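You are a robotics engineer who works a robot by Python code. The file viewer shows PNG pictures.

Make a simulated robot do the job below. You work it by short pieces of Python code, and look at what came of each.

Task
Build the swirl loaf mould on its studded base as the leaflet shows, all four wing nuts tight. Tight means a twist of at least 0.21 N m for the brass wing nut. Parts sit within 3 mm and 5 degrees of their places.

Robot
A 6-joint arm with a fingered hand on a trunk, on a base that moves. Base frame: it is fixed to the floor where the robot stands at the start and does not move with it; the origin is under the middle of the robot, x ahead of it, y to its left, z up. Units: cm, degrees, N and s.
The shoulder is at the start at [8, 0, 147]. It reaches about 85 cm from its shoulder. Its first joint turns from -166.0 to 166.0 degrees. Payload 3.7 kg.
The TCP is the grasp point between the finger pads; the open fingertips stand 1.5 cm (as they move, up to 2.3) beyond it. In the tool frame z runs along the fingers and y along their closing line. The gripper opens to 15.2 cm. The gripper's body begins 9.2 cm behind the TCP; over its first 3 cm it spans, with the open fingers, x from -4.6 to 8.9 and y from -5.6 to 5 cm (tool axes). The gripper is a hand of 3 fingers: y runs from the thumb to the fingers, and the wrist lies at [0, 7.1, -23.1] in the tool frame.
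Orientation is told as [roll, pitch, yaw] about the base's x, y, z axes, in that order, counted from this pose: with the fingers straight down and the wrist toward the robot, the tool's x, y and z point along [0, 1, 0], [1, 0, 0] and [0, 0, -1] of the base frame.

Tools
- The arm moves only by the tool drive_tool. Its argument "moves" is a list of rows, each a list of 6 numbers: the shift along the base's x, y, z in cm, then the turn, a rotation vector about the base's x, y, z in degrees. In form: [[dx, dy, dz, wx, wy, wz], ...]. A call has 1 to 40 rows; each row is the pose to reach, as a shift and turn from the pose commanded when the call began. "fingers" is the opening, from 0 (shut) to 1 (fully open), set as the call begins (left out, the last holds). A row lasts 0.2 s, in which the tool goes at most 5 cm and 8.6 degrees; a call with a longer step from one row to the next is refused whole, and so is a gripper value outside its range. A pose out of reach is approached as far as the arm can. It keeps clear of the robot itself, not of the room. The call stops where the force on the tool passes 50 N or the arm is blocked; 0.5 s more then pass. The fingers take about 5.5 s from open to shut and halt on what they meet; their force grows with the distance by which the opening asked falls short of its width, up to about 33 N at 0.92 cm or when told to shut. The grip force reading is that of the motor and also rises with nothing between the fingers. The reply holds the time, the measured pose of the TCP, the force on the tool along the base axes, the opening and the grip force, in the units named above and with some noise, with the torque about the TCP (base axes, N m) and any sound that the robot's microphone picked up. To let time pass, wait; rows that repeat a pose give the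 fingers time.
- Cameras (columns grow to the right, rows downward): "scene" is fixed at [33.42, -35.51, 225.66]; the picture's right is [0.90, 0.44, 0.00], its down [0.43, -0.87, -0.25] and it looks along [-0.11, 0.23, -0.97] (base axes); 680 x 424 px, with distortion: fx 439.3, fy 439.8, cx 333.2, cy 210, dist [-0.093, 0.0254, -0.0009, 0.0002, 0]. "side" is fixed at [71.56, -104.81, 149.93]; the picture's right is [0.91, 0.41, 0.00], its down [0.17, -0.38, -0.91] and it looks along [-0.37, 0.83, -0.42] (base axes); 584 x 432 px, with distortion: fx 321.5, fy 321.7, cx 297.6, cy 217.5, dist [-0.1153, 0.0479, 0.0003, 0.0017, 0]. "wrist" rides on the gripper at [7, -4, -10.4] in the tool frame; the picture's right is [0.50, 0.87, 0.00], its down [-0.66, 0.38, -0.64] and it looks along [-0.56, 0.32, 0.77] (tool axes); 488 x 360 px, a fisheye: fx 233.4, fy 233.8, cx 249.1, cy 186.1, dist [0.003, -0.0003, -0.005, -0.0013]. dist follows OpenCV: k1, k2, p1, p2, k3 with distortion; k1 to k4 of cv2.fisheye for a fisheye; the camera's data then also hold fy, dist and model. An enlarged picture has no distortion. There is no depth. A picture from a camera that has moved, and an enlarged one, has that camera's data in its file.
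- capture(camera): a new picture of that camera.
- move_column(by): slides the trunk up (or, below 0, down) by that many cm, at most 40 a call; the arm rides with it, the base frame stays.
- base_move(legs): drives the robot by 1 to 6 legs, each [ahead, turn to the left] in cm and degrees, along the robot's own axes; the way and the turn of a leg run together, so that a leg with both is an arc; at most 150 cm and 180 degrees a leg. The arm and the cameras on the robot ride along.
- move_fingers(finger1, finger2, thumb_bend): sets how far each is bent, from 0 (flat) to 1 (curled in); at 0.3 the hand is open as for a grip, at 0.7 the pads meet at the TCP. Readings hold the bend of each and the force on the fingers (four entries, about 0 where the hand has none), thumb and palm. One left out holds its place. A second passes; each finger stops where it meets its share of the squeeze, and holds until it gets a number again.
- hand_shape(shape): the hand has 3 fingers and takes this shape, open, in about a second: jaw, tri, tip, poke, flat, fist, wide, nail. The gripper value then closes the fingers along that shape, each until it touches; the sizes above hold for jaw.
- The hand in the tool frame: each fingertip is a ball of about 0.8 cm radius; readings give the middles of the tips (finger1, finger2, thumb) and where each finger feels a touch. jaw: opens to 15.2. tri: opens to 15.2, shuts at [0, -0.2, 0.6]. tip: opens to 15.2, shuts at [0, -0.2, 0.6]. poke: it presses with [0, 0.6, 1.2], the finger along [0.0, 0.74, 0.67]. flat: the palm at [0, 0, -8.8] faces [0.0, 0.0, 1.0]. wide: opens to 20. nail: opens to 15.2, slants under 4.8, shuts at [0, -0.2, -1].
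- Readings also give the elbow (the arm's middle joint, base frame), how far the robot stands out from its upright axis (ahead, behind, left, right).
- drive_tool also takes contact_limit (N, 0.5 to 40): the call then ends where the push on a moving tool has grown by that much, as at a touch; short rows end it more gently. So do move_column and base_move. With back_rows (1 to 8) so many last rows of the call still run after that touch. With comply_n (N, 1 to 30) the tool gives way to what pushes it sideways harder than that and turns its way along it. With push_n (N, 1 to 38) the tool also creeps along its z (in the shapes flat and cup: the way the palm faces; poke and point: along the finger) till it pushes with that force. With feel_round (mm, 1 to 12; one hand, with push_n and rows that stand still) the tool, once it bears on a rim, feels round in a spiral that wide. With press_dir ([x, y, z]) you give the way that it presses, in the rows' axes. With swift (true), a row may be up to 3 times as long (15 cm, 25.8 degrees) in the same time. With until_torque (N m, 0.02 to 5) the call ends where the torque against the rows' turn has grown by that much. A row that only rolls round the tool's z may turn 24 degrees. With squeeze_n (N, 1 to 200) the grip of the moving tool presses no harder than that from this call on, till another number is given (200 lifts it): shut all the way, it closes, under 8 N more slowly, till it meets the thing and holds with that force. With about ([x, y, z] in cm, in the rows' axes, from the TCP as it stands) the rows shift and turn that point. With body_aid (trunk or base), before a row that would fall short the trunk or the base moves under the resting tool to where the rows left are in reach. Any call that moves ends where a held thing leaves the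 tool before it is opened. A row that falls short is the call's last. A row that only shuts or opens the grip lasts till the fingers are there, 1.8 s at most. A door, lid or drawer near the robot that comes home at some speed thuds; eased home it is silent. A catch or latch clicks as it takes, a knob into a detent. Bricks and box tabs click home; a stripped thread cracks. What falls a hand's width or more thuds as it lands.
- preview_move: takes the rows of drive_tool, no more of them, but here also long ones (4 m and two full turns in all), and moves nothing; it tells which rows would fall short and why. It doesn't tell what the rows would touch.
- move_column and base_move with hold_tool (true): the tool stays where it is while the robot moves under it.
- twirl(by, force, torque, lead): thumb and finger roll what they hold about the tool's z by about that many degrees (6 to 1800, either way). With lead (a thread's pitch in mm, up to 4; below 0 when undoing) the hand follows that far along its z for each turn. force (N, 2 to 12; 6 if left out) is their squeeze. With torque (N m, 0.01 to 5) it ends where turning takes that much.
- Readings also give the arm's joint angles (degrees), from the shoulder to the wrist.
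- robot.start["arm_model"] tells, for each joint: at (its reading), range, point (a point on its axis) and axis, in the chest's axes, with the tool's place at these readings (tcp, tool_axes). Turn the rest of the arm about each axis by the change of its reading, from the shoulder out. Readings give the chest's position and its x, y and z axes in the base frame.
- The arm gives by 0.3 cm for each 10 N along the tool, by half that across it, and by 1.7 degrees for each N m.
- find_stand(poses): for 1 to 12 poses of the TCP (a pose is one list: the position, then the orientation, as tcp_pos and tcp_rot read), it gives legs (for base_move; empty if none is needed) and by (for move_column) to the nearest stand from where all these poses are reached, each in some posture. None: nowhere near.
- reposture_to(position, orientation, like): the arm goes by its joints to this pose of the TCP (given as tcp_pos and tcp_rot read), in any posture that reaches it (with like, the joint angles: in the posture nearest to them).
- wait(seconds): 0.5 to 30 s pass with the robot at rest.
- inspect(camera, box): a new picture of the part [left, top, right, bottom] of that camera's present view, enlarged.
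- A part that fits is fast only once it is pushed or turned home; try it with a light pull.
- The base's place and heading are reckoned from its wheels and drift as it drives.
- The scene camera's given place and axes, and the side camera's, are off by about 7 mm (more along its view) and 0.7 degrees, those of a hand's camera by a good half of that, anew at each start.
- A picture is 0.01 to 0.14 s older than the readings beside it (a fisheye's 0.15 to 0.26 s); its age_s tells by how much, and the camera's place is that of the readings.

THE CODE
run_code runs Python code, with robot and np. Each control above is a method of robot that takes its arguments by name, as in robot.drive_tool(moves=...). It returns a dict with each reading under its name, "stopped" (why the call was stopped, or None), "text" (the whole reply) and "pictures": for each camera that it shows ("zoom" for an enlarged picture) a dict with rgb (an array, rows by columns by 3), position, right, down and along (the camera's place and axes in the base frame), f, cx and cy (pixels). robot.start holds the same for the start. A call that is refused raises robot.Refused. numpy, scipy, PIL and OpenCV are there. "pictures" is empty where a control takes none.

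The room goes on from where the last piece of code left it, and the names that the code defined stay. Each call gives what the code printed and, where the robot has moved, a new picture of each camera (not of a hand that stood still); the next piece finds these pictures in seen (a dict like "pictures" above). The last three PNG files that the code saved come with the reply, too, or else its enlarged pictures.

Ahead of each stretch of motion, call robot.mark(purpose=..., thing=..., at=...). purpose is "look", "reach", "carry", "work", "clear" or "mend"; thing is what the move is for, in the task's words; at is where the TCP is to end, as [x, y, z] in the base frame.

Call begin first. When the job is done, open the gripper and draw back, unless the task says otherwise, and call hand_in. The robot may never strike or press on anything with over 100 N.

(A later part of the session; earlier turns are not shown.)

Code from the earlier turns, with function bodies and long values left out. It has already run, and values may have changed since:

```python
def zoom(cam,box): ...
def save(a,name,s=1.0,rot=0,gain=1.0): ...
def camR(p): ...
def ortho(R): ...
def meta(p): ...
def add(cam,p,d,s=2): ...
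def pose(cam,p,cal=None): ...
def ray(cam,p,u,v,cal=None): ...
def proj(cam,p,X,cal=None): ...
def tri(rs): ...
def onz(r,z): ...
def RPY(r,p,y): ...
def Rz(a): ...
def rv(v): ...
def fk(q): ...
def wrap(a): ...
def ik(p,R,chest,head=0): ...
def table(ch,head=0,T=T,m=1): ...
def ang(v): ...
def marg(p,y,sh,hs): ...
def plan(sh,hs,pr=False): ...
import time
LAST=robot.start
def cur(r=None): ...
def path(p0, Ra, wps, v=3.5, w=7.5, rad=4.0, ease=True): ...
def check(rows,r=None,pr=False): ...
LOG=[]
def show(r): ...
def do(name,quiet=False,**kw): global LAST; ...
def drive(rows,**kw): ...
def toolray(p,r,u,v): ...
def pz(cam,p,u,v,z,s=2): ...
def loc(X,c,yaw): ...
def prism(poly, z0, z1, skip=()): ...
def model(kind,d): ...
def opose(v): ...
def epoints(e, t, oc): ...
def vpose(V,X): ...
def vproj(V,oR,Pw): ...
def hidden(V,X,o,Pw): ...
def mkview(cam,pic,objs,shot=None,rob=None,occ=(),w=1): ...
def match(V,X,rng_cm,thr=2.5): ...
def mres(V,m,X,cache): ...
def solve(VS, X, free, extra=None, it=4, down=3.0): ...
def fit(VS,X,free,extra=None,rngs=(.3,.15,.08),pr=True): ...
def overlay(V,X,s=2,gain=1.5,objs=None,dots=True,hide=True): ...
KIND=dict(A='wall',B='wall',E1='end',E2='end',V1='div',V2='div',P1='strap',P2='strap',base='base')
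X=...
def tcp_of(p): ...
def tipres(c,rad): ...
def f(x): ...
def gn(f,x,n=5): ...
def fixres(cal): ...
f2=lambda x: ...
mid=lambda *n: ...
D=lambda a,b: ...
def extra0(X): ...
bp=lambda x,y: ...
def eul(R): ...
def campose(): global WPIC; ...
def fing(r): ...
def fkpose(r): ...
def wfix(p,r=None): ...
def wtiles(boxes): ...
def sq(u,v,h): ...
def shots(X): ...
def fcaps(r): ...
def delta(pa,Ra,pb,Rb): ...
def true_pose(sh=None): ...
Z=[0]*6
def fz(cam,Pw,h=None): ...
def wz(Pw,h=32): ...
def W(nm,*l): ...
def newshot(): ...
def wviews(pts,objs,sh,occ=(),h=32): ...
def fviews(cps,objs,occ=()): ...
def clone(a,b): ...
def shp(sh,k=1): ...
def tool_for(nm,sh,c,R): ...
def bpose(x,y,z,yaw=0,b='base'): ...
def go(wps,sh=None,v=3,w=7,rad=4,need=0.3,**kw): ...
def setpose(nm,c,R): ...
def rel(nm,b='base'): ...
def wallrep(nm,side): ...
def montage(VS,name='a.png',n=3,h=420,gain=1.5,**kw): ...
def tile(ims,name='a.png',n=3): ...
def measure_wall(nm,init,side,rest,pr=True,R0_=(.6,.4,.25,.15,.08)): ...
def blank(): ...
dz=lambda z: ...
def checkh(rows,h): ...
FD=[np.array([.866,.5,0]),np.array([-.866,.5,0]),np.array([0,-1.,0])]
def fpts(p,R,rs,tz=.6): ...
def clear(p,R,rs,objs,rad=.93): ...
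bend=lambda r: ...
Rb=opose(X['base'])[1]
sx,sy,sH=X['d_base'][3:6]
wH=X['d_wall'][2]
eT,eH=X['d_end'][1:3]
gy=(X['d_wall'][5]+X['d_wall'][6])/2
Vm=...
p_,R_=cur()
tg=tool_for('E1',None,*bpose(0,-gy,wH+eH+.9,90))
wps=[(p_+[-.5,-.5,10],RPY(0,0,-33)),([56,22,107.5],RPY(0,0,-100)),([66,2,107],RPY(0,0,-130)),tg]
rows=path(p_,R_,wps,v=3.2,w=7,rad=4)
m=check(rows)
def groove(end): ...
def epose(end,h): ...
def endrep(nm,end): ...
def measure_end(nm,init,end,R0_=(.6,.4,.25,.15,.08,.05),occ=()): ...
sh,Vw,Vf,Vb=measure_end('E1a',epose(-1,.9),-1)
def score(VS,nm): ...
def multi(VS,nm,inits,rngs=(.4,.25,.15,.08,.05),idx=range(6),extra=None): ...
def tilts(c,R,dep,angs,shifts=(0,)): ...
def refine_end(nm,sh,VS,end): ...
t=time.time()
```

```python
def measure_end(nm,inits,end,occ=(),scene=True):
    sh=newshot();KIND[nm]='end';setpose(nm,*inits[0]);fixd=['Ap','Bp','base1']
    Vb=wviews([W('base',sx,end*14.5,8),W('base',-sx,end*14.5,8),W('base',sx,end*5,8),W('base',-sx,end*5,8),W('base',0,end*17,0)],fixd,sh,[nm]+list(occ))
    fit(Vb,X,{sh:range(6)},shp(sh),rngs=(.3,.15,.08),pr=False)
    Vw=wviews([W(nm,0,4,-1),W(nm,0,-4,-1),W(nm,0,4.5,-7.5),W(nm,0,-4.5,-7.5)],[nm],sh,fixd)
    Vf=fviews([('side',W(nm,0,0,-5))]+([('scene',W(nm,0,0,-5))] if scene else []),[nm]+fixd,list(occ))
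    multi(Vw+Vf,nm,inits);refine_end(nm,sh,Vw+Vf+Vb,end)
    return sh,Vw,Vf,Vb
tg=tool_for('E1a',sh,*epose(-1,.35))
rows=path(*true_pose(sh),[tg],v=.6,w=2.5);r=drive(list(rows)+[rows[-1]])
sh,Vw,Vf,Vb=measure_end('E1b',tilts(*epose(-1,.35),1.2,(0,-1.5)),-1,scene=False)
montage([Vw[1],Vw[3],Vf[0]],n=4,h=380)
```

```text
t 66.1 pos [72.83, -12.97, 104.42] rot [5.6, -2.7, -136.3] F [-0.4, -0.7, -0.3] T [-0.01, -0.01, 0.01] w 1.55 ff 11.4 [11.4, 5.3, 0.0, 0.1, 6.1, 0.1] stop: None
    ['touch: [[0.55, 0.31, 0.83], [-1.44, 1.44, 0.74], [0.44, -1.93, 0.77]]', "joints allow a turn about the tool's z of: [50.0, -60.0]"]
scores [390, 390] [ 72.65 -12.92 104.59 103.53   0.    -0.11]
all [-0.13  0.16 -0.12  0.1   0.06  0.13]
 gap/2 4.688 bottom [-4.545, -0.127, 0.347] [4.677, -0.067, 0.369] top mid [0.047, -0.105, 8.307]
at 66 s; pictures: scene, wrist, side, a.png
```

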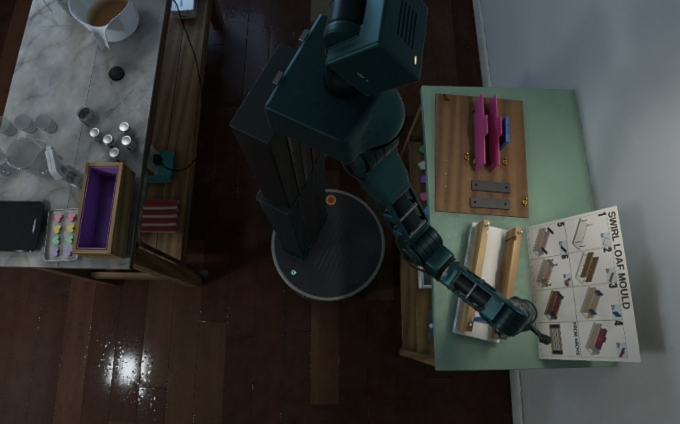

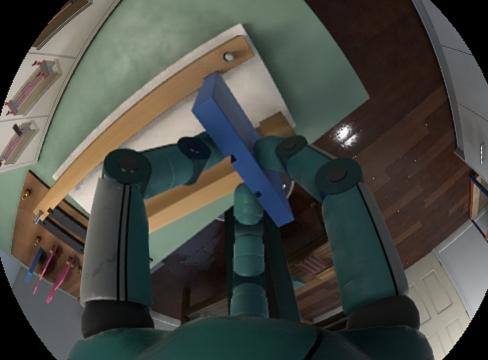

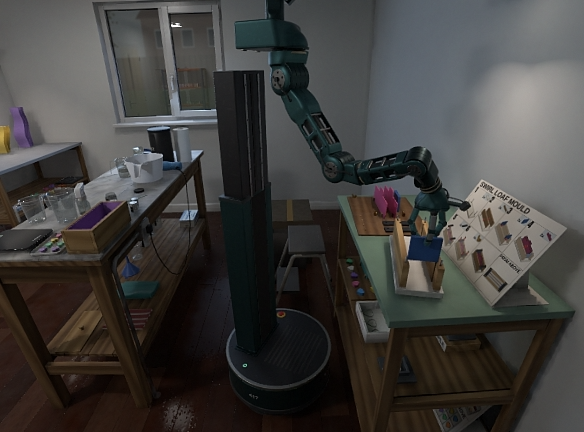

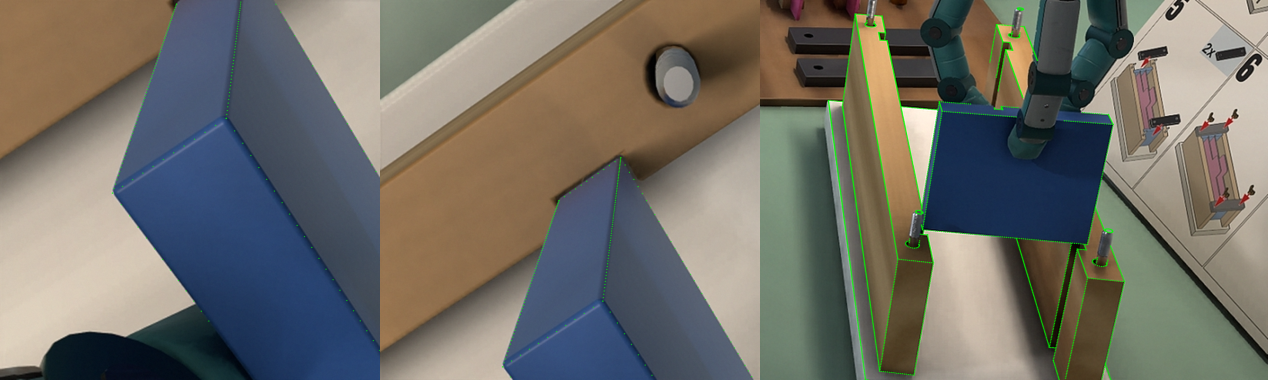

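```python
d=delta(*true_pose(sh),*tool_for('E1b',sh,*epose(-1,.25)));print(d)
r=drive([d]+[d+dz(-z) for z in (.08,.2,.4,.7,1.0)],contact_limit=4)
sh,Vw,Vf,Vb=measure_end('E1c',[epose(-1,-.75),epose(-1,0)],-1,scene=False)
montage([Vw[1],Vw[3],Vf[0]],n=4,h=380)
```

```text
[-0.07  0.09 -0.11 -0.09  0.12 -0.37]
t 67.7 pos [72.64, -12.87, 103.27] rot [5.4, -2.9, -136.7] F [0.4, -0.2, -1.7] T [-0.01, 0.01, 0.0] w 1.55 ff 11.5 [11.7, 5.3, 0.0, 0.0, 6.2, 0.0] stop: None
    ['touch: [[0.65, 0.33, 0.72], [-1.43, 1.36, 0.75], [0.52, -1.91, 0.8]]', "joints allow a turn about the tool's z of: [50.0, -90.0]"]
scores [339, 338] [ 72.54 -12.77 103.53 102.83  -0.2   -0.21]
all [-0.03  0.17  0.11  0.15  0.03  0.08]
 gap/2 4.688 bottom [-4.619, 0.05, -0.725] [4.603, 0.03, -0.703] top mid [-0.027, 0.067, 7.235]
at 68 s; pictures: scene, wrist, side, a.png
```

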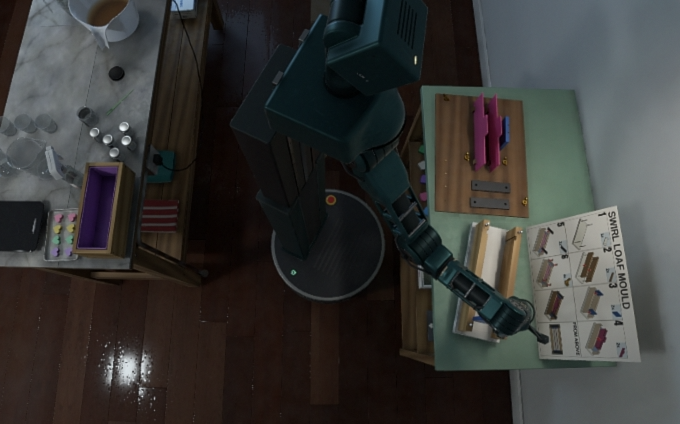

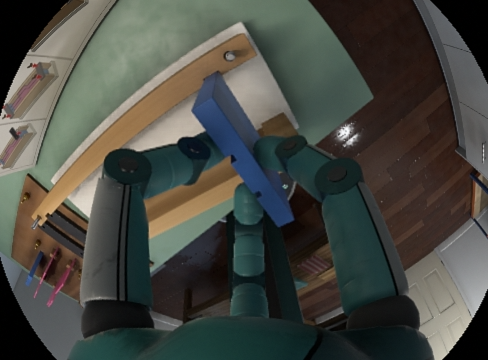

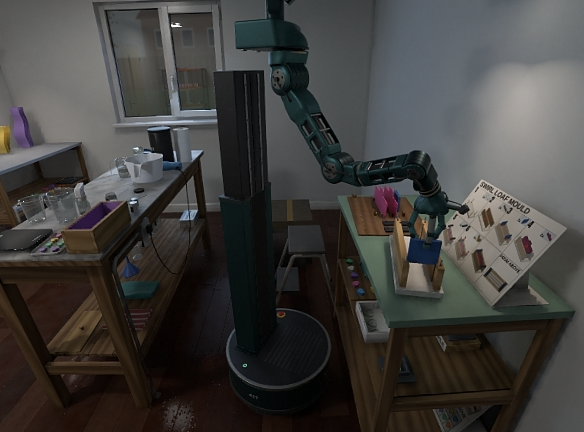

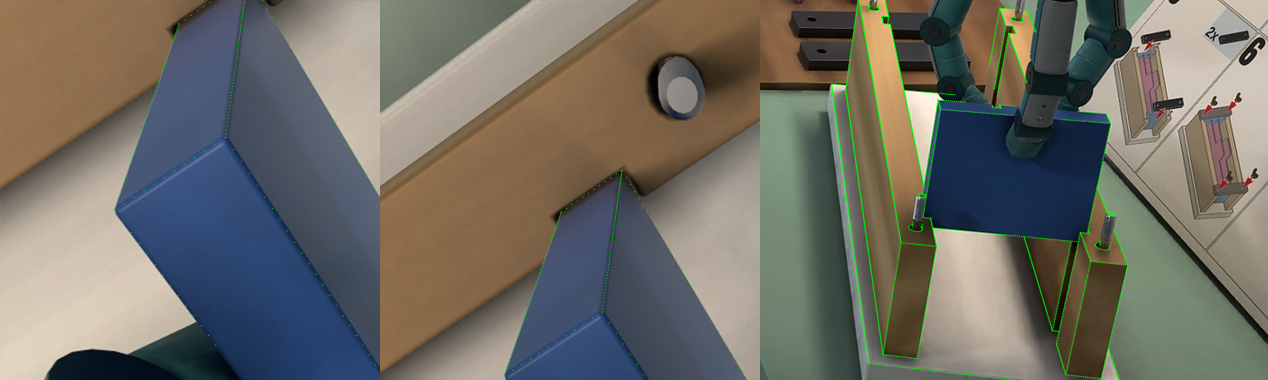

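```python
def slide(rem,lat=(0,0),lim=5):
    zs=list(np.arange(.5,rem-.4,.5))+[rem-.2,rem,rem+.12]
    rows=[np.r_[np.array(lat)*min(1,z/1.5),-z,0,0,0] for z in zs];print('margin',check(rows));return drive(rows,contact_limit=lim)
r=slide(7.235,(0.02,-.04))
sh,Vw,Vf,Vb=measure_end('E1p',[epose(-1,-eH)],-1,scene=False)
montage([Vw[0],Vw[1],Vf[0]],n=4,h=380)
```

```text
margin 28.33307935463546
t 71.4 pos [72.7, -12.73, 95.86] rot [5.3, -2.9, -136.9] F [1.9, -0.9, 1.3] T [0.04, 0.06, -0.04] w 1.62 ff 5.2 [5.0, 4.4, 0.0, 0.0, 1.5, 0.0] stop: None
    ['touch: [[0.71, 0.44, 0.71], [-1.26, 1.35, 0.81], [0.59, -1.8, 0.75]]', "joints allow a turn about the tool's z of: [50.0, -50.0]"]
scores [180] [ 72.62 -12.82  96.32 102.85  -0.49  -0.6 ]
all [-0.1   0.11  0.09  0.05  0.01 -0.06]
 gap/2 4.713 bottom [-4.509, -0.066, -7.948] [4.713, -0.082, -7.887] top mid [0.05, 0.014, 0.031]
at 71 s; pictures: scene, wrist, side, a.png
```

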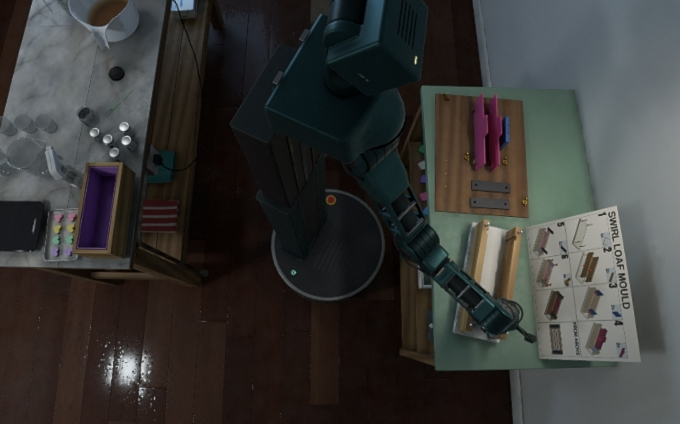

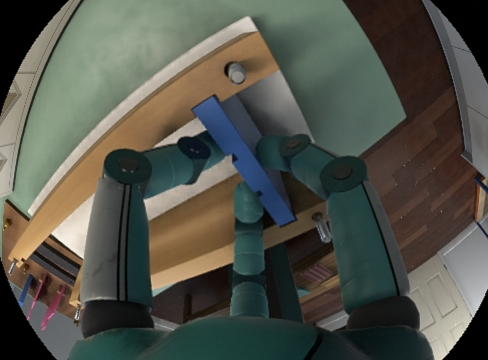

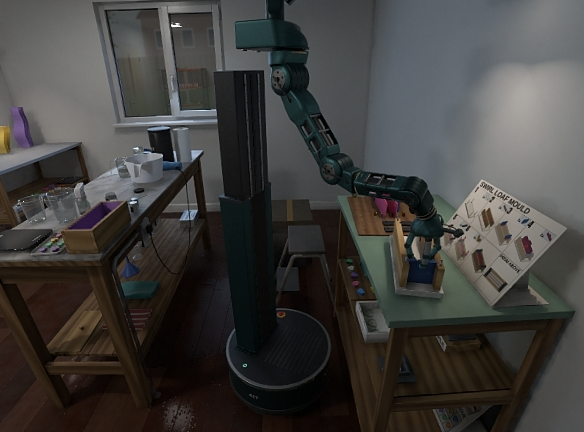

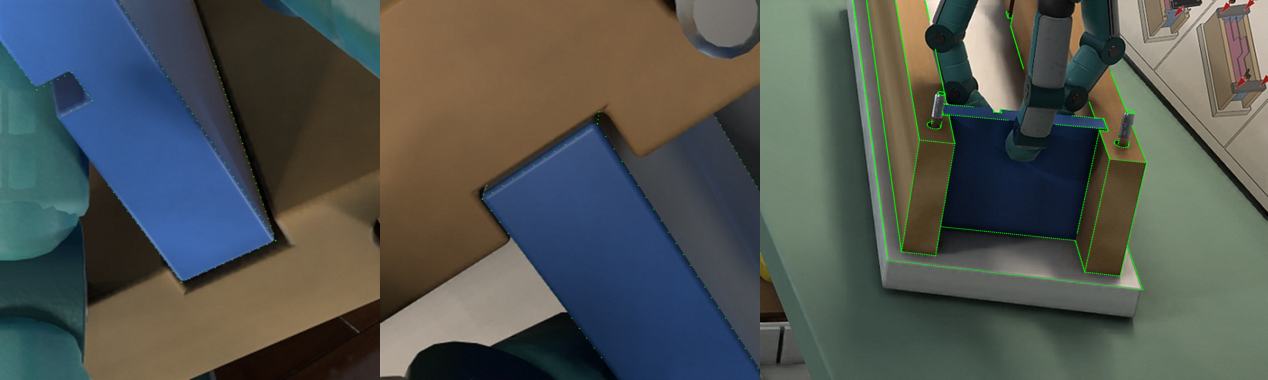

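```python
p_,R_=cur()
yE=X['E2'][3]-60;RE=RPY(0,0,yE);nE=RE@FD[0];aE=Rz(90)@nE
rp=2.75;off=-(rp/2-.8-eT/2);gE=X['E2'][:3]-off*nE-.17*aE+[0,0,-.45]
print(gE,off,clear(gE,RE,[1.85,3.35,3.35],['E2','V2']))
hi=gE+[0,0,2.9+22];wps=[(p_+[0,0,4.5],R_),([72,15,106],RPY(0,0,-95)),([66,36,114],RPY(0,0,-62)),(hi,RE)]
rows=path(p_,R_,wps,v=4,w=8,rad=3);m=check(rows);print(len(rows),m,robot.preview_move(moves=rows.tolist())['text'])
print(ik(gE,RE,np.array(LAST['chest position'])-[0,0,22])[0])
if m>1:
    robot.mark(purpose='clear',thing='first blue end',at=list(p_+[0,0,4.5]))
    r=drive([Z],fingers=fing(2.45))
    robot.mark(purpose='reach',thing='second blue end',at=list(gE))
    r=drive(rows)
    r=do('move_fingers',finger1=bend(1.85),finger2=bend(3.35),thumb_bend=bend(3.35));print(r['fingertips'])
    r=do('move_column',by=-22);print(r['elbow'])
    rest=['Ap','Bp','base1','E2','V1','V2','P1','P2']
    sh=newshot()
    Vb=wviews([W('E2',0,4,-1),W('E2',0,-4,-1),W('E2',0,4,-7),W('V2',0,12,-3),W('V1',0,10,-3),W('P1',5,0,0)],rest,sh)
    _=fit(Vb,X,{sh:range(6)},shp(sh,2),rngs=(.4,.25,.15,.08));montage(Vb[:4],n=4,h=350)
    Vm=fviews([('side',W('base',0,-14,6)),('side',W('base',0,13,6)),('scene',W('base',0,13,7)),('scene',W('base',0,-13,7))],['base1','Ap','Bp','E1p'])
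    fit(Vm,X,{'base1':[0,1,3],'Ap':range(4),'Bp':range(4),'E1p':range(6)},None,rngs=(.25,.15,.08),pr=False)
    for k in('Ap','Bp','E1p'): c,R=rel(k,'base1');print(k,c.round(3).tolist(),ang(R[:,0]))
    print(X['base1'],groove(1),groove(-1))
```

```text
[56.7  48.6  94.22] 0.01546911374287585 {'E2': [0.31, 0.17, 0.17], 'V2': [3.95, -0.12, -0.1]}
20 9.97233840021137 every row is in reach
fingertips at the last pose, as now bent (base frame): [[58.0, 49.0, 118.4], [56.3, 46.5, 118.5], [55.0, 49.9, 118.5]]
(np.float64(16.523268994719587), array([-47.88,  69.23,   0.  ,  30.02,  40.52, -98.48,  94.33]))
t 72.9 pos [72.91, -12.7, 95.99] rot [5.5, -2.7, -136.9] F [4.9, 0.4, -0.2] T [0.02, 0.08, -0.08] w 3.12 ff 0.0 [0.0, 5.2, 0.0, 0.1, 0.1, 0.1] stop: None
    ['mean force: [3.27, 0.22, 0.33]', 'touch: [-, [-3.93, 2.81, -0.82], -]', "joints allow a turn about the tool's z of: [50.0, -50.0]"]
t 77.5 pos [56.53, 48.66, 119.29] rot [0.0, -0.2, -40.0] F [0.4, 0.3, -0.2] T [-0.01, -0.02, -0.03] w 3.05 ff 0.0 [0.0, 0.1, 0.1, 0.1, 0.1, 0.0] stop: None
    ["joints allow a turn about the tool's z of: [70.0, -10.0]"]
t 78.4 pos [56.56, 48.65, 119.25] rot [0.0, 0.0, -40.1] F [0.1, 0.7, -0.4] T [-0.03, -0.02, 0.01] w 3.33 ff 0.1 [0.1, 0.1, 0.0, 0.0, 0.0, 0.0] stop: None
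    ['mean force: [-0.18, 0.05, 0.0]']
[[1.83, 1.01, 0.7], [-2.99, 1.71, 0.62], [-0.03, -3.51, 0.6]]
t 81.5 pos [56.71, 48.53, 97.31] rot [0.0, 0.0, -40.1] F [0.0, 1.0, 0.2] T [-0.02, 0.01, -0.01] w 3.33 ff 0.1 [0.1, 0.1, 0.1, 0.0, 0.1, 0.0] stop: None
[44.48, 24.57, 117.03]
sh19 [0.004, 0.105, 0.022, -0.006, 0.067, 0.057] +- [0.016, 0.01, 0.011, 0.028, 0.051, 0.024]
[('wr', 172, 0.76), ('wr', 51, 1.17), ('wr', 126, 0.51), ('wr', 94, 0.41), ('wr', 70, 0.57), ('wr', 109, 0.22)]
Ap [5.096, 0.051, 8.031] -179.99573504099774
Bp [-5.312, 0.009, 8.02] 0.04782051354171152
E1p [-0.037, -13.359, 7.997] 90.2390566042865
[69.79  0.14 88.3  12.44  0.    0.  ] (array([66.79, 13.19, 96.33]), np.float64(12.697449047330121), np.float64(9.43043231843156)) (array([ 72.56, -12.89,  96.33]), np.float64(12.697943107207411), np.float64(9.410129291382018))
at 81 s; pictures: scene, wrist, side, a.png
```

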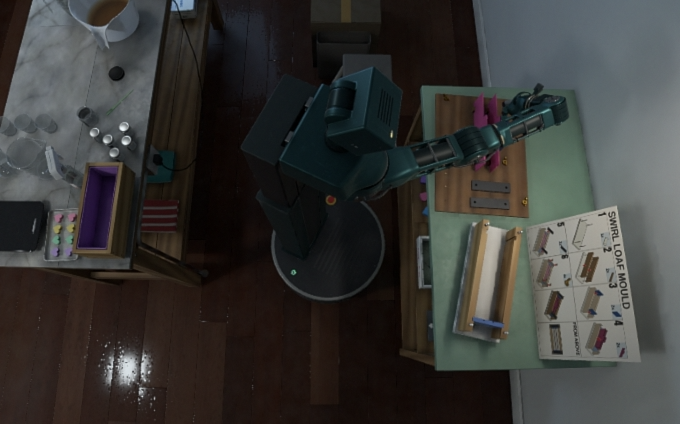

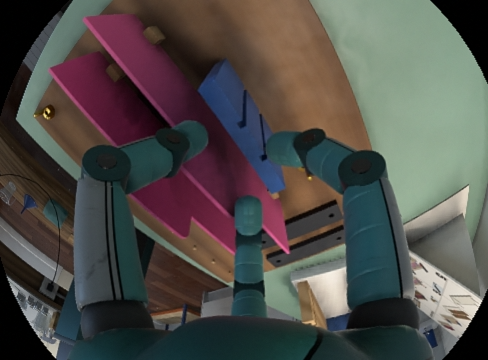

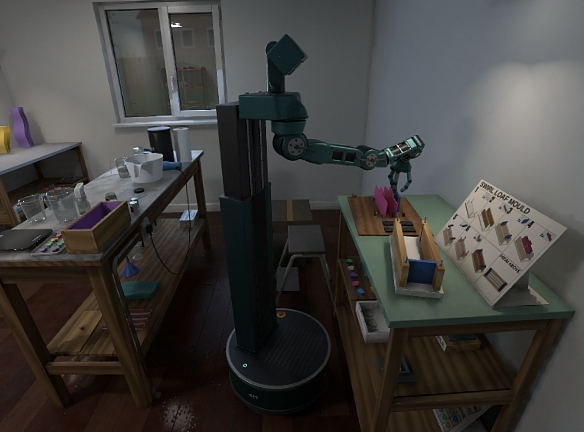

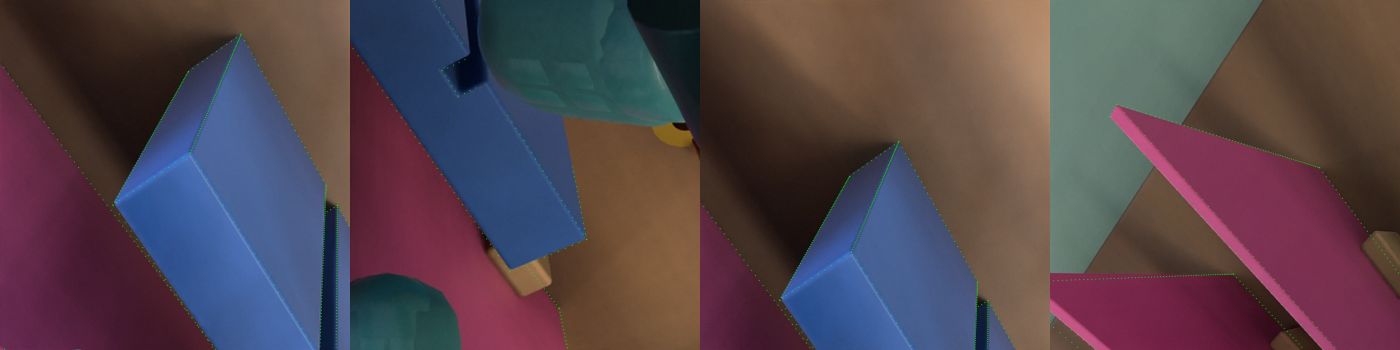

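```python
print(LOG[-4][1]['fingertips'])
def fpts(p,R,rs,tz=.6):
    out=[];z=np.array([0,0,1.]);g=[0,.87,2.14,3.2,4.3,8.4]
    for u,rr in zip(FD,rs):
        j=[u*3.9-z*9.2,u*np.interp(rr,g,[4.1,4.6,5.4,6.0,6.5,7.1])-z*4.4,u*np.interp(rr,g,[1.6,2.45,3.65,4.55,5.6,8.5])-z*1.15,u*rr+z*tz]
        out.append(np.vstack([np.linspace(j[i],j[i+1],14) for i in range(3)])@R.T+p)
    return out
for dep in (.85,1.05):
  for o_ in (0,.12):
    g=X['E2'][:3]+o_*nE-.17*aE+[0,0,.6-dep];print(dep,o_,clear(g,RE,[2.09,3.45,3.5],['E2','V2']))
  for rp in (2.0,2.3,2.6):
    c1,R1=epose(1,-eH);n=R1[:,0];off=-(rp/2-.75-eT/2);Rt=rv(R1[:,1]*-5)@RPY(0,0,ang(n)-60)
    print('   place',rp,clear(c1-off*n+[0,0,.6-dep],Rt,[1.3,rp,rp],['base1','Ap','Bp']),clear(g,RE,[1.3,rp,rp],['V2']))
```

```text
[[2.07, 1.18, 0.63], [-1.98, 1.2, 0.42], [0.03, -2.36, 0.61]]
0.85 0 {'E2': [0.57, 0.2, 0.23], 'V2': [4.2, -0.1, -0.06]}
0.85 0.12 {'E2': [0.69, 0.08, 0.11], 'V2': [4.32, 0.01, 0.05]}
   place 2.0 {'base1': [4.65, 0.35, 0.57], 'Ap': [3.29, 5.03, 0.47], 'Bp': [3.3, 0.46, 5.02]} {'V2': [3.53, -0.05, 0.06]}
   place 2.3 {'base1': [4.73, 0.17, 0.39], 'Ap': [3.29, 5.29, 0.27], 'Bp': [3.3, 0.26, 5.28]} {'V2': [3.53, -0.04, 0.02]}
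   place 2.6 {'base1': [4.8, -0.01, 0.22], 'Ap': [3.29, 5.55, 0.09], 'Bp': [3.3, 0.08, 5.54]} {'V2': [3.53, -0.03, 0.0]}
1.05 0 {'E2': [0.57, 0.2, 0.23], 'V2': [4.2, -0.13, -0.05]}
1.05 0.12 {'E2': [0.69, 0.08, 0.11], 'V2': [4.32, -0.02, 0.05]}
   place 2.0 {'base1': [4.65, 0.31, 0.54], 'Ap': [3.29, 5.03, 0.37], 'Bp': [3.3, 0.36, 5.02]} {'V2': [3.54, -0.04, 0.04]}
   place 2.3 {'base1': [4.73, 0.14, 0.36], 'Ap': [3.29, 5.29, 0.16], 'Bp': [3.3, 0.15, 5.28]} {'V2': [3.54, -0.03, 0.0]}
   place 2.6 {'base1': [4.8, -0.03, 0.19], 'Ap': [3.29, 5.55, -0.03], 'Bp': [3.3, -0.04, 5.54]} {'V2': [3.54, -0.02, 0.01]}
at 81 s; pictures: none, as the robot has not moved
```

```python
gE=X['E2'][:3]+.08*nE-.12*aE+[0,0,-.45]
rows=path(*true_pose(sh),[([*gE[:2],96.4],RE),(gE,RE)],v=.8,rad=.4);r=drive(rows,contact_limit=4)
if r['stopped'] is None:
    r=do('move_fingers',finger1=0.69,thumb_bend=0.642,finger2=0.642);print(r['fingertips'],r['bend'])
save(fz('side',gE)['rgb'],'a.png',1.3,0,2)
```

```text
t 83.3 pos [56.75, 48.68, 94.19] rot [0.0, 0.0, -40.1] F [0.0, -0.1, 0.4] T [-0.02, -0.03, 0.0] w 3.33 ff 0.0 [0.1, 0.0, 0.0, 0.1, 0.0, 0.1] stop: None
    ["joints allow a turn about the tool's z of: [70.0, 0.0]"]
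t 84.6 pos [56.76, 48.68, 94.17] rot [0.0, 0.0, -40.1] F [-0.8, -0.3, 0.5] T [0.02, 0.01, -0.02] w 1.35 ff 13.4 [13.1, 6.9, 0.1, 0.1, 6.0, 0.0] stop: None
    ['mean force: [0.12, -0.08, 0.39]', 'touch: [[0.72, 0.44, 0.74], [-1.1, 1.33, 0.69], [0.49, -1.57, 0.6]]']
[[1.23, 0.7, 0.78], [-1.6, 0.87, 0.62], [0.04, -1.87, 0.61]] [0.67, 0.65, 0.64]
at 85 s; pictures: scene, wrist, side, a.png
```

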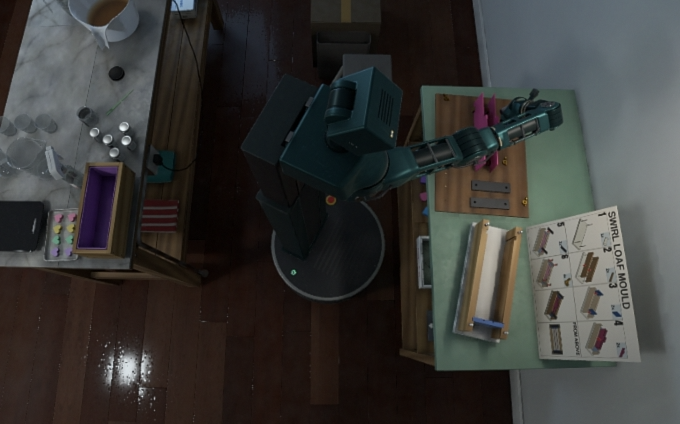

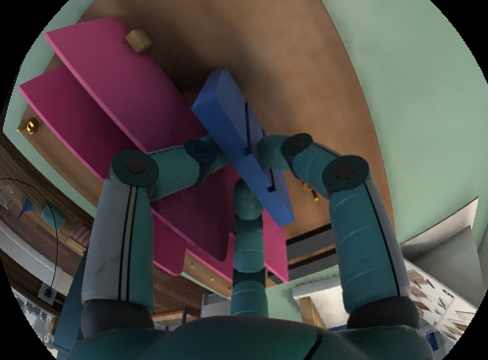

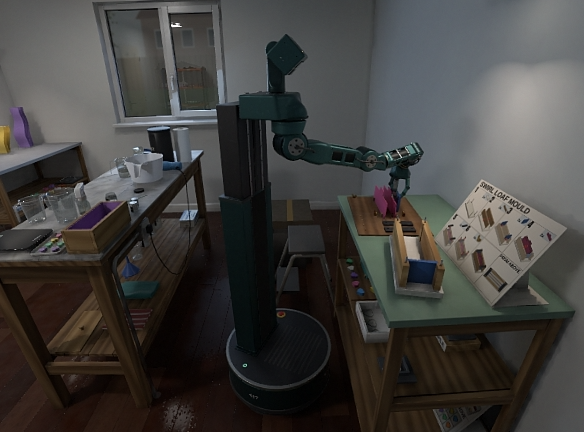

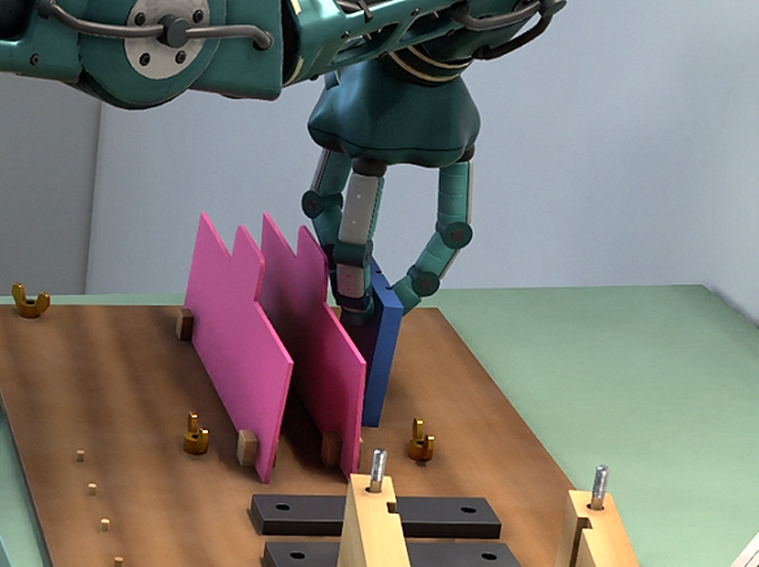

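```python
robot.mark(purpose='carry',thing='second blue end',at=list(epose(1,-eH)[0]))
r=do('move_column',by=22);print(r['fingertips'])
sh=newshot();clone('E2','E2a');c0,Ro=opose(X['E2']);c0=c0+[0,0,22]+.35*nE;setpose('E2a',c0,Ro)
Vw=wviews([W('E2a',0,4,-1),W('E2a',0,-4,-1),W('E2a',0,4.5,-7.5),W('E2a',0,0,-2)],['E2a'],sh)+fviews([('side',W('E2a',0,0,-4))],['E2a'])
multi(Vw[:4],'E2a',tilts(c0,Ro,1.2,(0,3,6),(0,.2)))
tg=tool_for('E2a',sh,*epose(1,.5));print(tg[0],eul(tg[1]))
p_,R_=true_pose(sh);rows=path(p_,R_,[([66,28,112],RPY(0,0,-100)),(tg[0]+[0,0,4.2],tg[1]),tg],v=3.2,w=7,rad=2.5);m=check(rows);print(len(rows),m)
if m>1:
    r=drive(list(rows)+[rows[-1]]*2)
    sh,Vw,Vf,Vb=measure_end('E2b',tilts(*epose(1,.5),1.2,(0,1.5),(-.15,.15)),1,occ=['E1p'])
    montage([Vw[0],Vw[2]]+Vf,n=4,h=380)
```

```text
t 88.4 pos [56.57, 48.73, 116.02] rot [0.0, 0.0, -40.1] F [-0.4, -0.3, -1.5] T [-0.01, 0.01, -0.01] w 1.36 ff 13.5 [13.4, 6.9, 0.0, 0.0, 6.2, 0.0] stop: None
    ['touch: [[0.7, 0.41, 0.65], [-1.23, 1.27, 0.86], [0.52, -1.63, 0.54]]']
[[1.23, 0.7, 0.78], [-1.71, 1.04, 0.46], [-0.03, -1.89, 0.53]]
scores [314, 152, 133, 78, 46, 35] [ 56.87  48.9  116.63  19.75  -2.29   5.03]
[ 66.68  13.45 104.14] [   5.     -2.37 -137.26]
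17 12.452533778436063
t 92.3 pos [66.75, 13.55, 104.25] rot [5.4, -2.4, -137.2] F [-0.7, -1.3, -0.8] T [0.0, -0.03, -0.03] w 1.36 ff 13.3 [13.3, 7.1, 0.0, 0.0, 6.3, 0.1] stop: None
    ['mean force: [-0.12, -0.28, -1.12]', 'touch: [[0.69, 0.42, 0.67], [-1.13, 1.36, 0.83], [0.48, -1.59, 0.56]]', "joints allow a turn about the tool's z of: [10.0, -70.0]"]
scores [698, 698, 698, 698] [ 66.76  13.3  104.79 -77.17  -0.     0.12]
all [-0.1   0.03 -0.07 -0.01  0.02 -0.02]
 gap/2 4.717 bottom [4.598, 0.123, 0.508] [-4.624, 0.096, 0.521] top mid [-0.002, 0.11, 8.464]
at 92 s; pictures: scene, wrist, side, a.png
```

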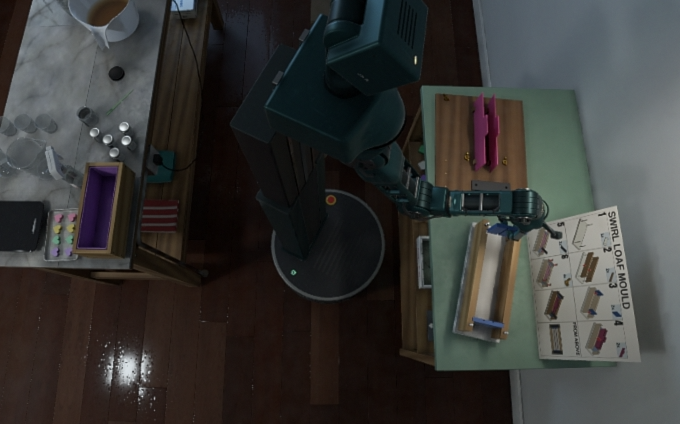

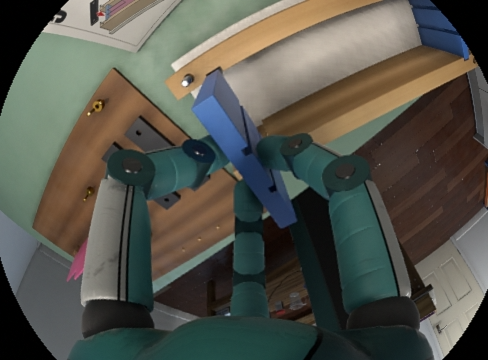

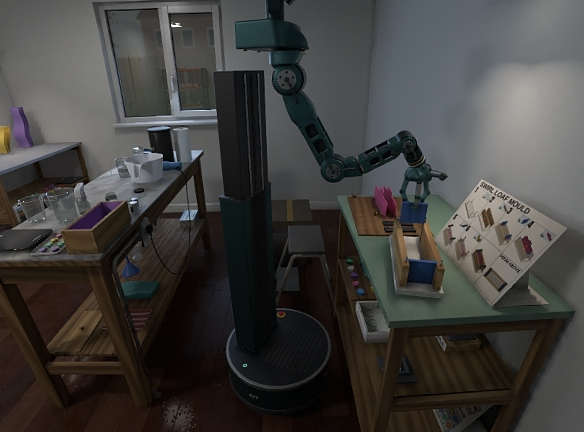

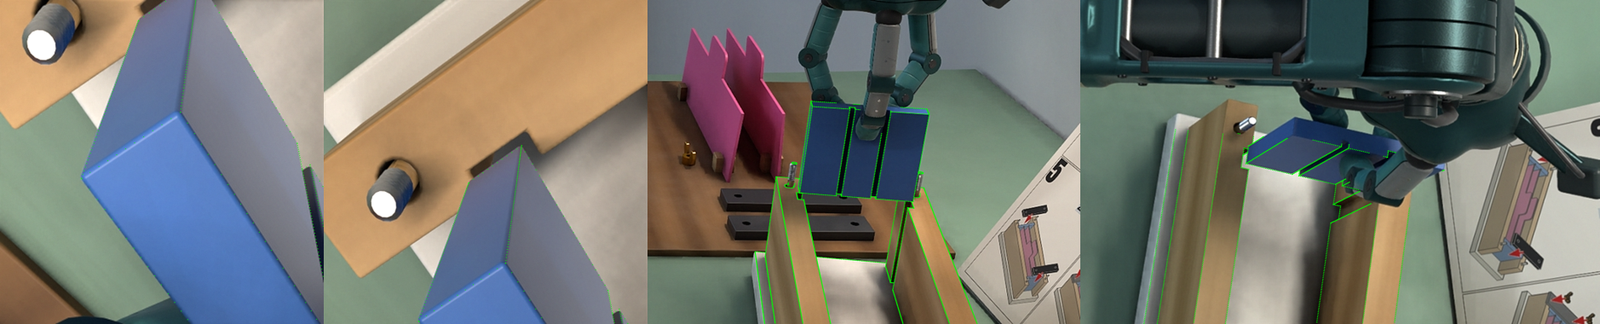

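```python
d=delta(*true_pose(sh),*tool_for('E2b',sh,*epose(1,.25)));print(d)
r=drive([d]+[d+dz(-z) for z in (.08,.2,.4,.7,1.0)],contact_limit=4)
sh,Vw,Vf,Vb=measure_end('E2c',[epose(1,-.75),epose(1,0)],1,occ=['E1p'])
c,y,g=groove(1);e=X['E2c'][:3]-c
if r['stopped'] is None and e[2]<eH-.5:
    r=slide(e[2],-e[:2]+Rb[:2,1]*.06)
    sh,Vw,Vf,Vb=measure_end('E2p',[epose(1,-eH)],1,occ=['E1p'])
montage([Vw[0],Vw[1]]+Vf,n=4,h=380)
```

```text
[ 0.03 -0.11 -0.26  0.02 -0.08 -0.17]
t 94.0 pos [66.8, 13.18, 102.96] rot [5.4, -2.5, -137.0] F [-0.4, 0.7, -0.7] T [0.03, 0.02, -0.01] w 1.6 ff 6.8 [6.1, 4.3, 0.0, 0.0, 2.9, 0.1] stop: None
    ['touch: [[0.65, 0.41, 0.59], [-1.3, 1.46, 0.94], [0.64, -1.69, 0.91]]', "joints allow a turn about the tool's z of: [10.0, -70.0]"]
scores [610, 416] [ 66.88  12.99 103.36 -77.49   1.44   0.09]
all [-0.02  0.17 -0.09 -0.07 -0.03  0.06]
 gap/2 4.725 bottom [4.681, -0.031, -0.903] [-4.542, -0.031, -0.927] top mid [0.049, -0.217, 7.032]
margin 19.36469578059345
t 97.5 pos [66.88, 13.53, 95.85] rot [5.4, -2.5, -137.1] F [0.5, 0.7, -0.6] T [0.01, 0.05, -0.02] w 1.45 ff 10.5 [10.7, 6.2, 0.0, 0.0, 5.3, 0.0] stop: None
    ['touch: [[0.7, 0.37, 0.75], [-1.29, 1.25, 0.68], [0.54, -1.71, 0.84]]', "joints allow a turn about the tool's z of: [10.0, -150.0]"]
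scores [393] [ 66.86  13.32  96.43 -77.37  -0.95   1.07]
all [-0.13 -0.    0.06 -0.12  0.03  0.04]
 gap/2 4.737 bottom [4.525, -0.021, -7.909] [-4.695, -0.025, -7.701] top mid [0.094, 0.07, 0.142]
at 98 s; pictures: scene, wrist, side, a.png
```

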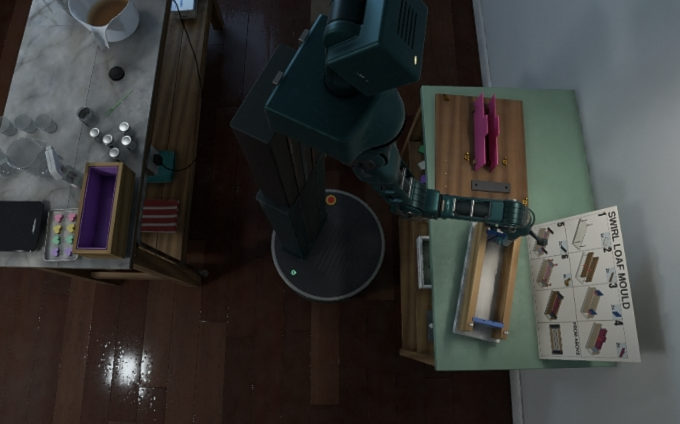

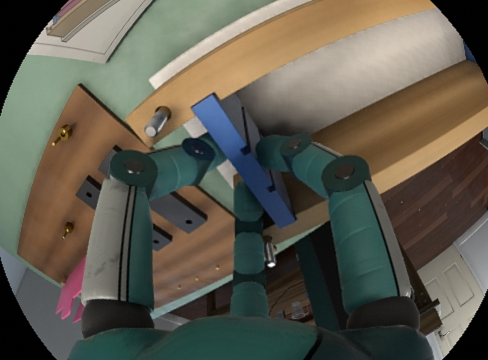

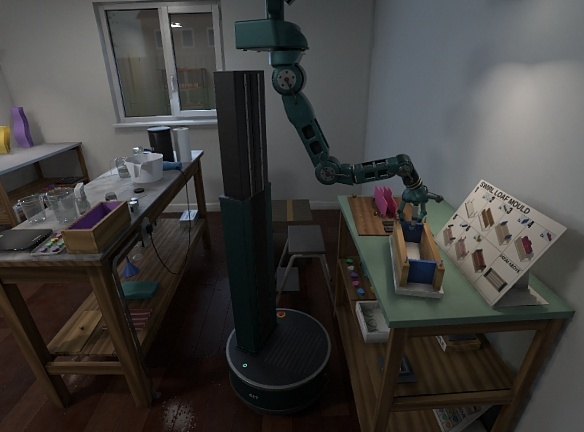

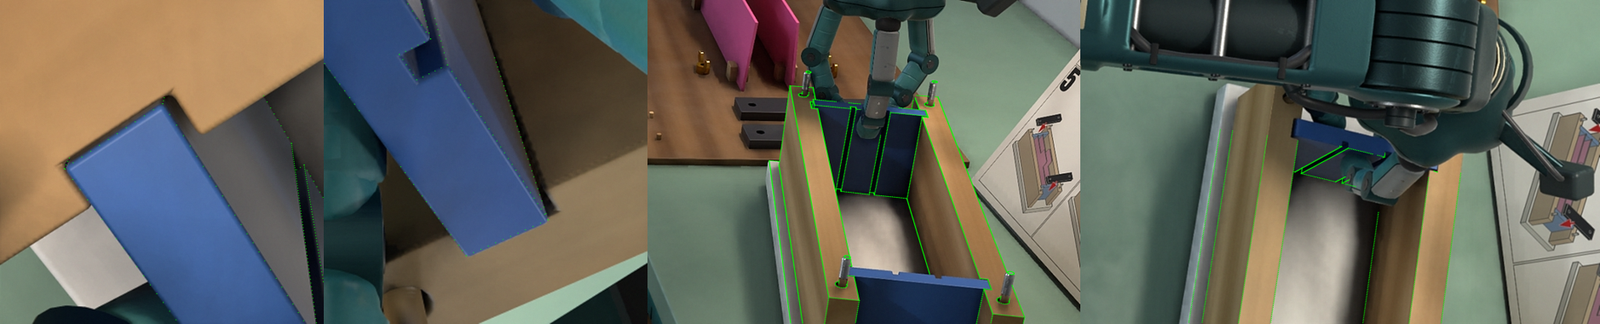

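```python
p_,R_=cur()
robot.mark(purpose='clear',thing='second blue end',at=list(p_+[0,0,5]))
r=do('move_fingers',finger1=bend(2.3),finger2=bend(2.2),thumb_bend=bend(2.2));print(r['fingertips'])
vT,vH,vtab=X['d_div'][[1,2,4]]
yV=X['V1'][3]-120;RV=RPY(0,0,yV);nV=Rz(X['V1'][3])[:,0];gV=W('V1',0,0,vtab-1.3)-.08*nV+[0,0,.6]
robot.mark(purpose='reach',thing='first divider',at=list(gV))
rows=path(p_,R_,[(p_+[0,0,6],R_),(gV+[1,-4,5.5],RV),(gV+[0,0,3.0],RV)],v=4,w=8,rad=2.5);m=check(rows);print(len(rows),m)
if m>1:
    r=drive(rows)
    rest=['Ap','Bp','base1','V1','V2','P1','P2']
    sh=newshot()
    Vb=wviews([W('V1',0,12,-1),W('V1',0,-12,-1),W('V1',0,0,2),W('V2',0,12,-5),W('V2',0,-12,-5),W('P1',-3,0,0),W('V1',0,12,-7),W('V1',0,-12,-7)],rest,sh)
    fit(Vb,X,{sh:range(6)},shp(sh,2),rngs=(.4,.25,.15,.08));print(X['V1'],X['V2']);montage(Vb[:4],n=4,h=350)
    def mould(objs=('Ap','Bp','E1p','E2p')):
        Vm=fviews([('side',W('base',0,-14,6)),('side',W('base',0,13,6)),('scene',W('base',0,13,7)),('scene',W('base',0,-13,7))],['base1']+list(objs))
        fit(Vm,X,{'base1':[0,1,3],**{k:range(6) for k in objs}},None,rngs=(.25,.15,.08,.05),pr=False);print(X['base1'])
        for k in objs: c,R=rel(k,'base1');print(k,c.round(3).tolist(),round(ang(R[:,0]),2),np.degrees(R[:2,2]))
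        return Vm
    Vm=mould()
```

```text
t 98.8 pos [66.85, 13.48, 95.82] rot [5.4, -2.5, -137.1] F [2.6, 0.1, 3.2] T [0.03, 0.18, -0.06] w 2.42 ff 2.4 [0.1, 4.0, 0.0, 0.0, 0.0, 0.0] stop: None
    ['mean force: [2.3, 0.25, 1.27]', 'touch: [-, [-3.89, 2.63, -0.86], -]']
[[1.93, 1.06, 0.79], [-1.98, 1.1, 0.85], [-0.08, -2.41, 0.7]]
13 18.119569278486324
t 102.0 pos [48.76, 45.72, 99.49] rot [-0.2, 0.0, -98.0] F [-0.4, -0.4, 0.0] T [-0.03, 0.0, 0.0] w 2.35 ff 0.0 [0.0, 0.0, 0.0, 0.0, 0.0, 0.0] stop: None
    ["joints allow a turn about the tool's z of: [10.0, -80.0]"]
sh24 [-0.179, 0.147, 0.258, 0.196, -0.551, 0.332] +- [0.031, 0.027, 0.017, 0.047, 0.081, 0.025]
[('wr', 61, 1.03), ('wr', 99, 1.21), ('wr', 8, 4.22), ('wr', 6, 2.34), ('wr', 48, 0.68), ('wr', 214, 0.71), ('wr', 81, 0.84), ('wr', 68, 2.92)]
[49.06 45.79 94.45 22.03 -0.7   1.72] [53.68 47.67 94.45 22.05 -0.67  1.66]
[69.79  0.14 88.3  12.44  0.    0.  ]
Ap [5.096, 0.048, 8.03] 180.0 [-0.02 -0.02]
Bp [-5.326, 0.012, 8.02] 0.11 [ 0.03 -0.04]
E1p [-0.037, -13.357, 7.997] 90.23 [-0.05  0.17]
E2p [-0.092, 13.392, 8.008] -89.69 [0.05 0.09]
at 102 s; pictures: scene, wrist, side, a.png
```

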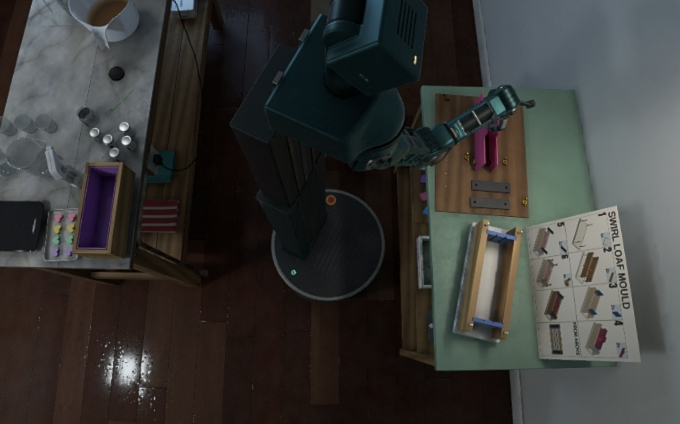

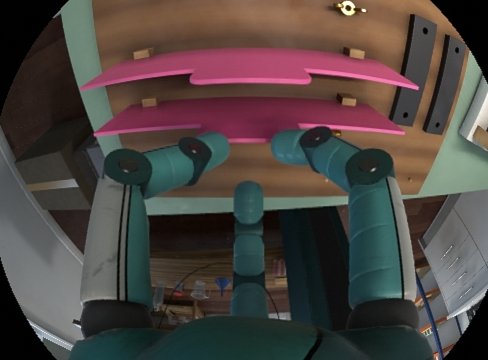

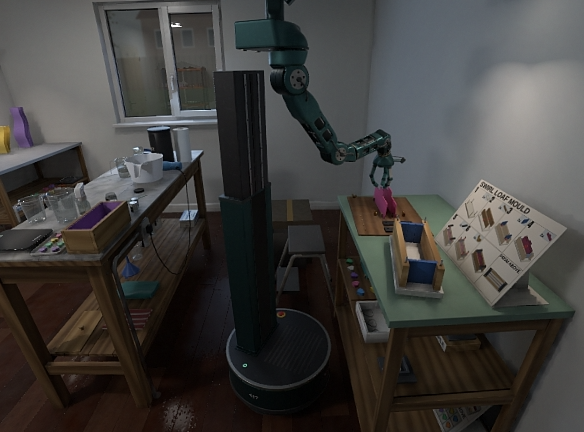

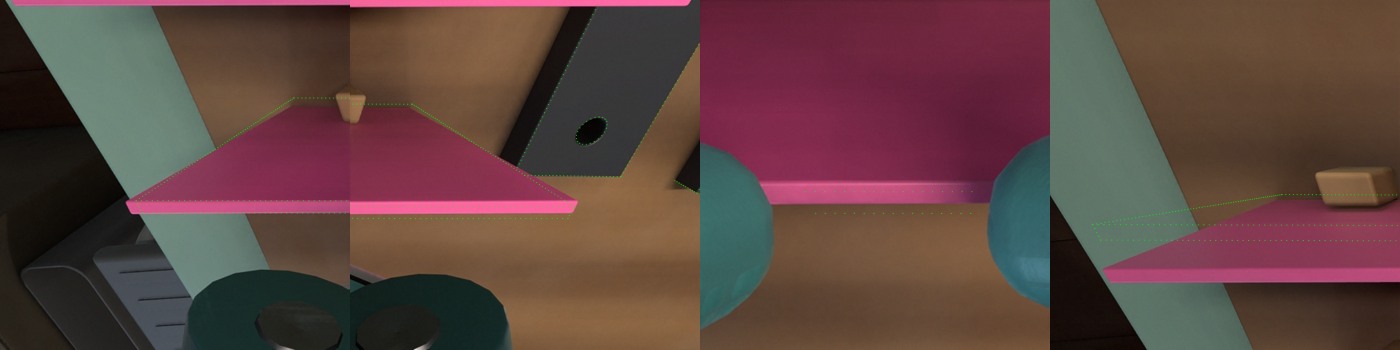

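```python
clone('V2','V2a');clone('V1','V1a');X[sh][:]=0
c0,Ro=opose(X['V2'])
for V in Vb: V['objs']=['V1a','V2a','P1','P2']
Vf=fviews([('side',W('V2',0,-5,-3))],['V1a','V2a'],['Ap','Bp','E2p'])
multi(Vb+Vf,'V2a',tilts(c0,Ro,vH,(-3.5,-2.5,-4.5)))
fit(Vb+Vf,X,{sh:range(6),'V2a':range(6)},shp(sh),rngs=(.2,.12,.08))
fit(Vb+Vf,X,{sh:range(6),'V2a':range(6),'V1a':range(6)},shp(sh),rngs=(.08,.05))
montage(Vb[:4],n=4,h=350)
```

```text
scores [492, 311, 202] [53.11 47.11 94.63 22.01  1.07 -2.63]
sh24 [-0.045, 0.105, 0.201, 0.155, -0.18, 0.357] +- [0.026, 0.024, 0.015, 0.04, 0.067, 0.023]
V2a [53.016, 47.381, 94.613, 22.296, 1.451, -2.476] +- [0.012, 0.022, 0.012, 0.027, 0.089, 0.086]
[('wr', 78, 0.41), ('wr', 114, 0.57), ('wr', 3, 5.0), ('wr', 89, 0.17), ('wr', 129, 0.25), ('wr', 271, 0.23), ('wr', 120, 0.37), ('wr', 101, 0.46), ('si', 433, 0.88)]
sh24 [0.099, 0.135, 0.045, -0.075, -0.046, 0.153] +- [0.03, 0.027, 0.026, 0.054, 0.068, 0.041]
V2a [53.107, 47.397, 94.484, 22.122, 1.092, -2.368] +- [0.015, 0.023, 0.021, 0.039, 0.104, 0.087]
V1a [49.201, 45.805, 94.273, 22.002, -0.816, 2.877] +- [0.017, 0.033, 0.025, 0.045, 0.113, 0.142]
[('wr', 77, 0.2), ('wr', 110, 0.32), ('wr', 9, 0.05), ('wr', 86, 0.11), ('wr', 127, 0.19), ('wr', 260, 0.24), ('wr', 119, 0.15), ('wr', 120, 0.16), ('si', 446, 0.33)]
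at 102 s; pictures: a.png
```

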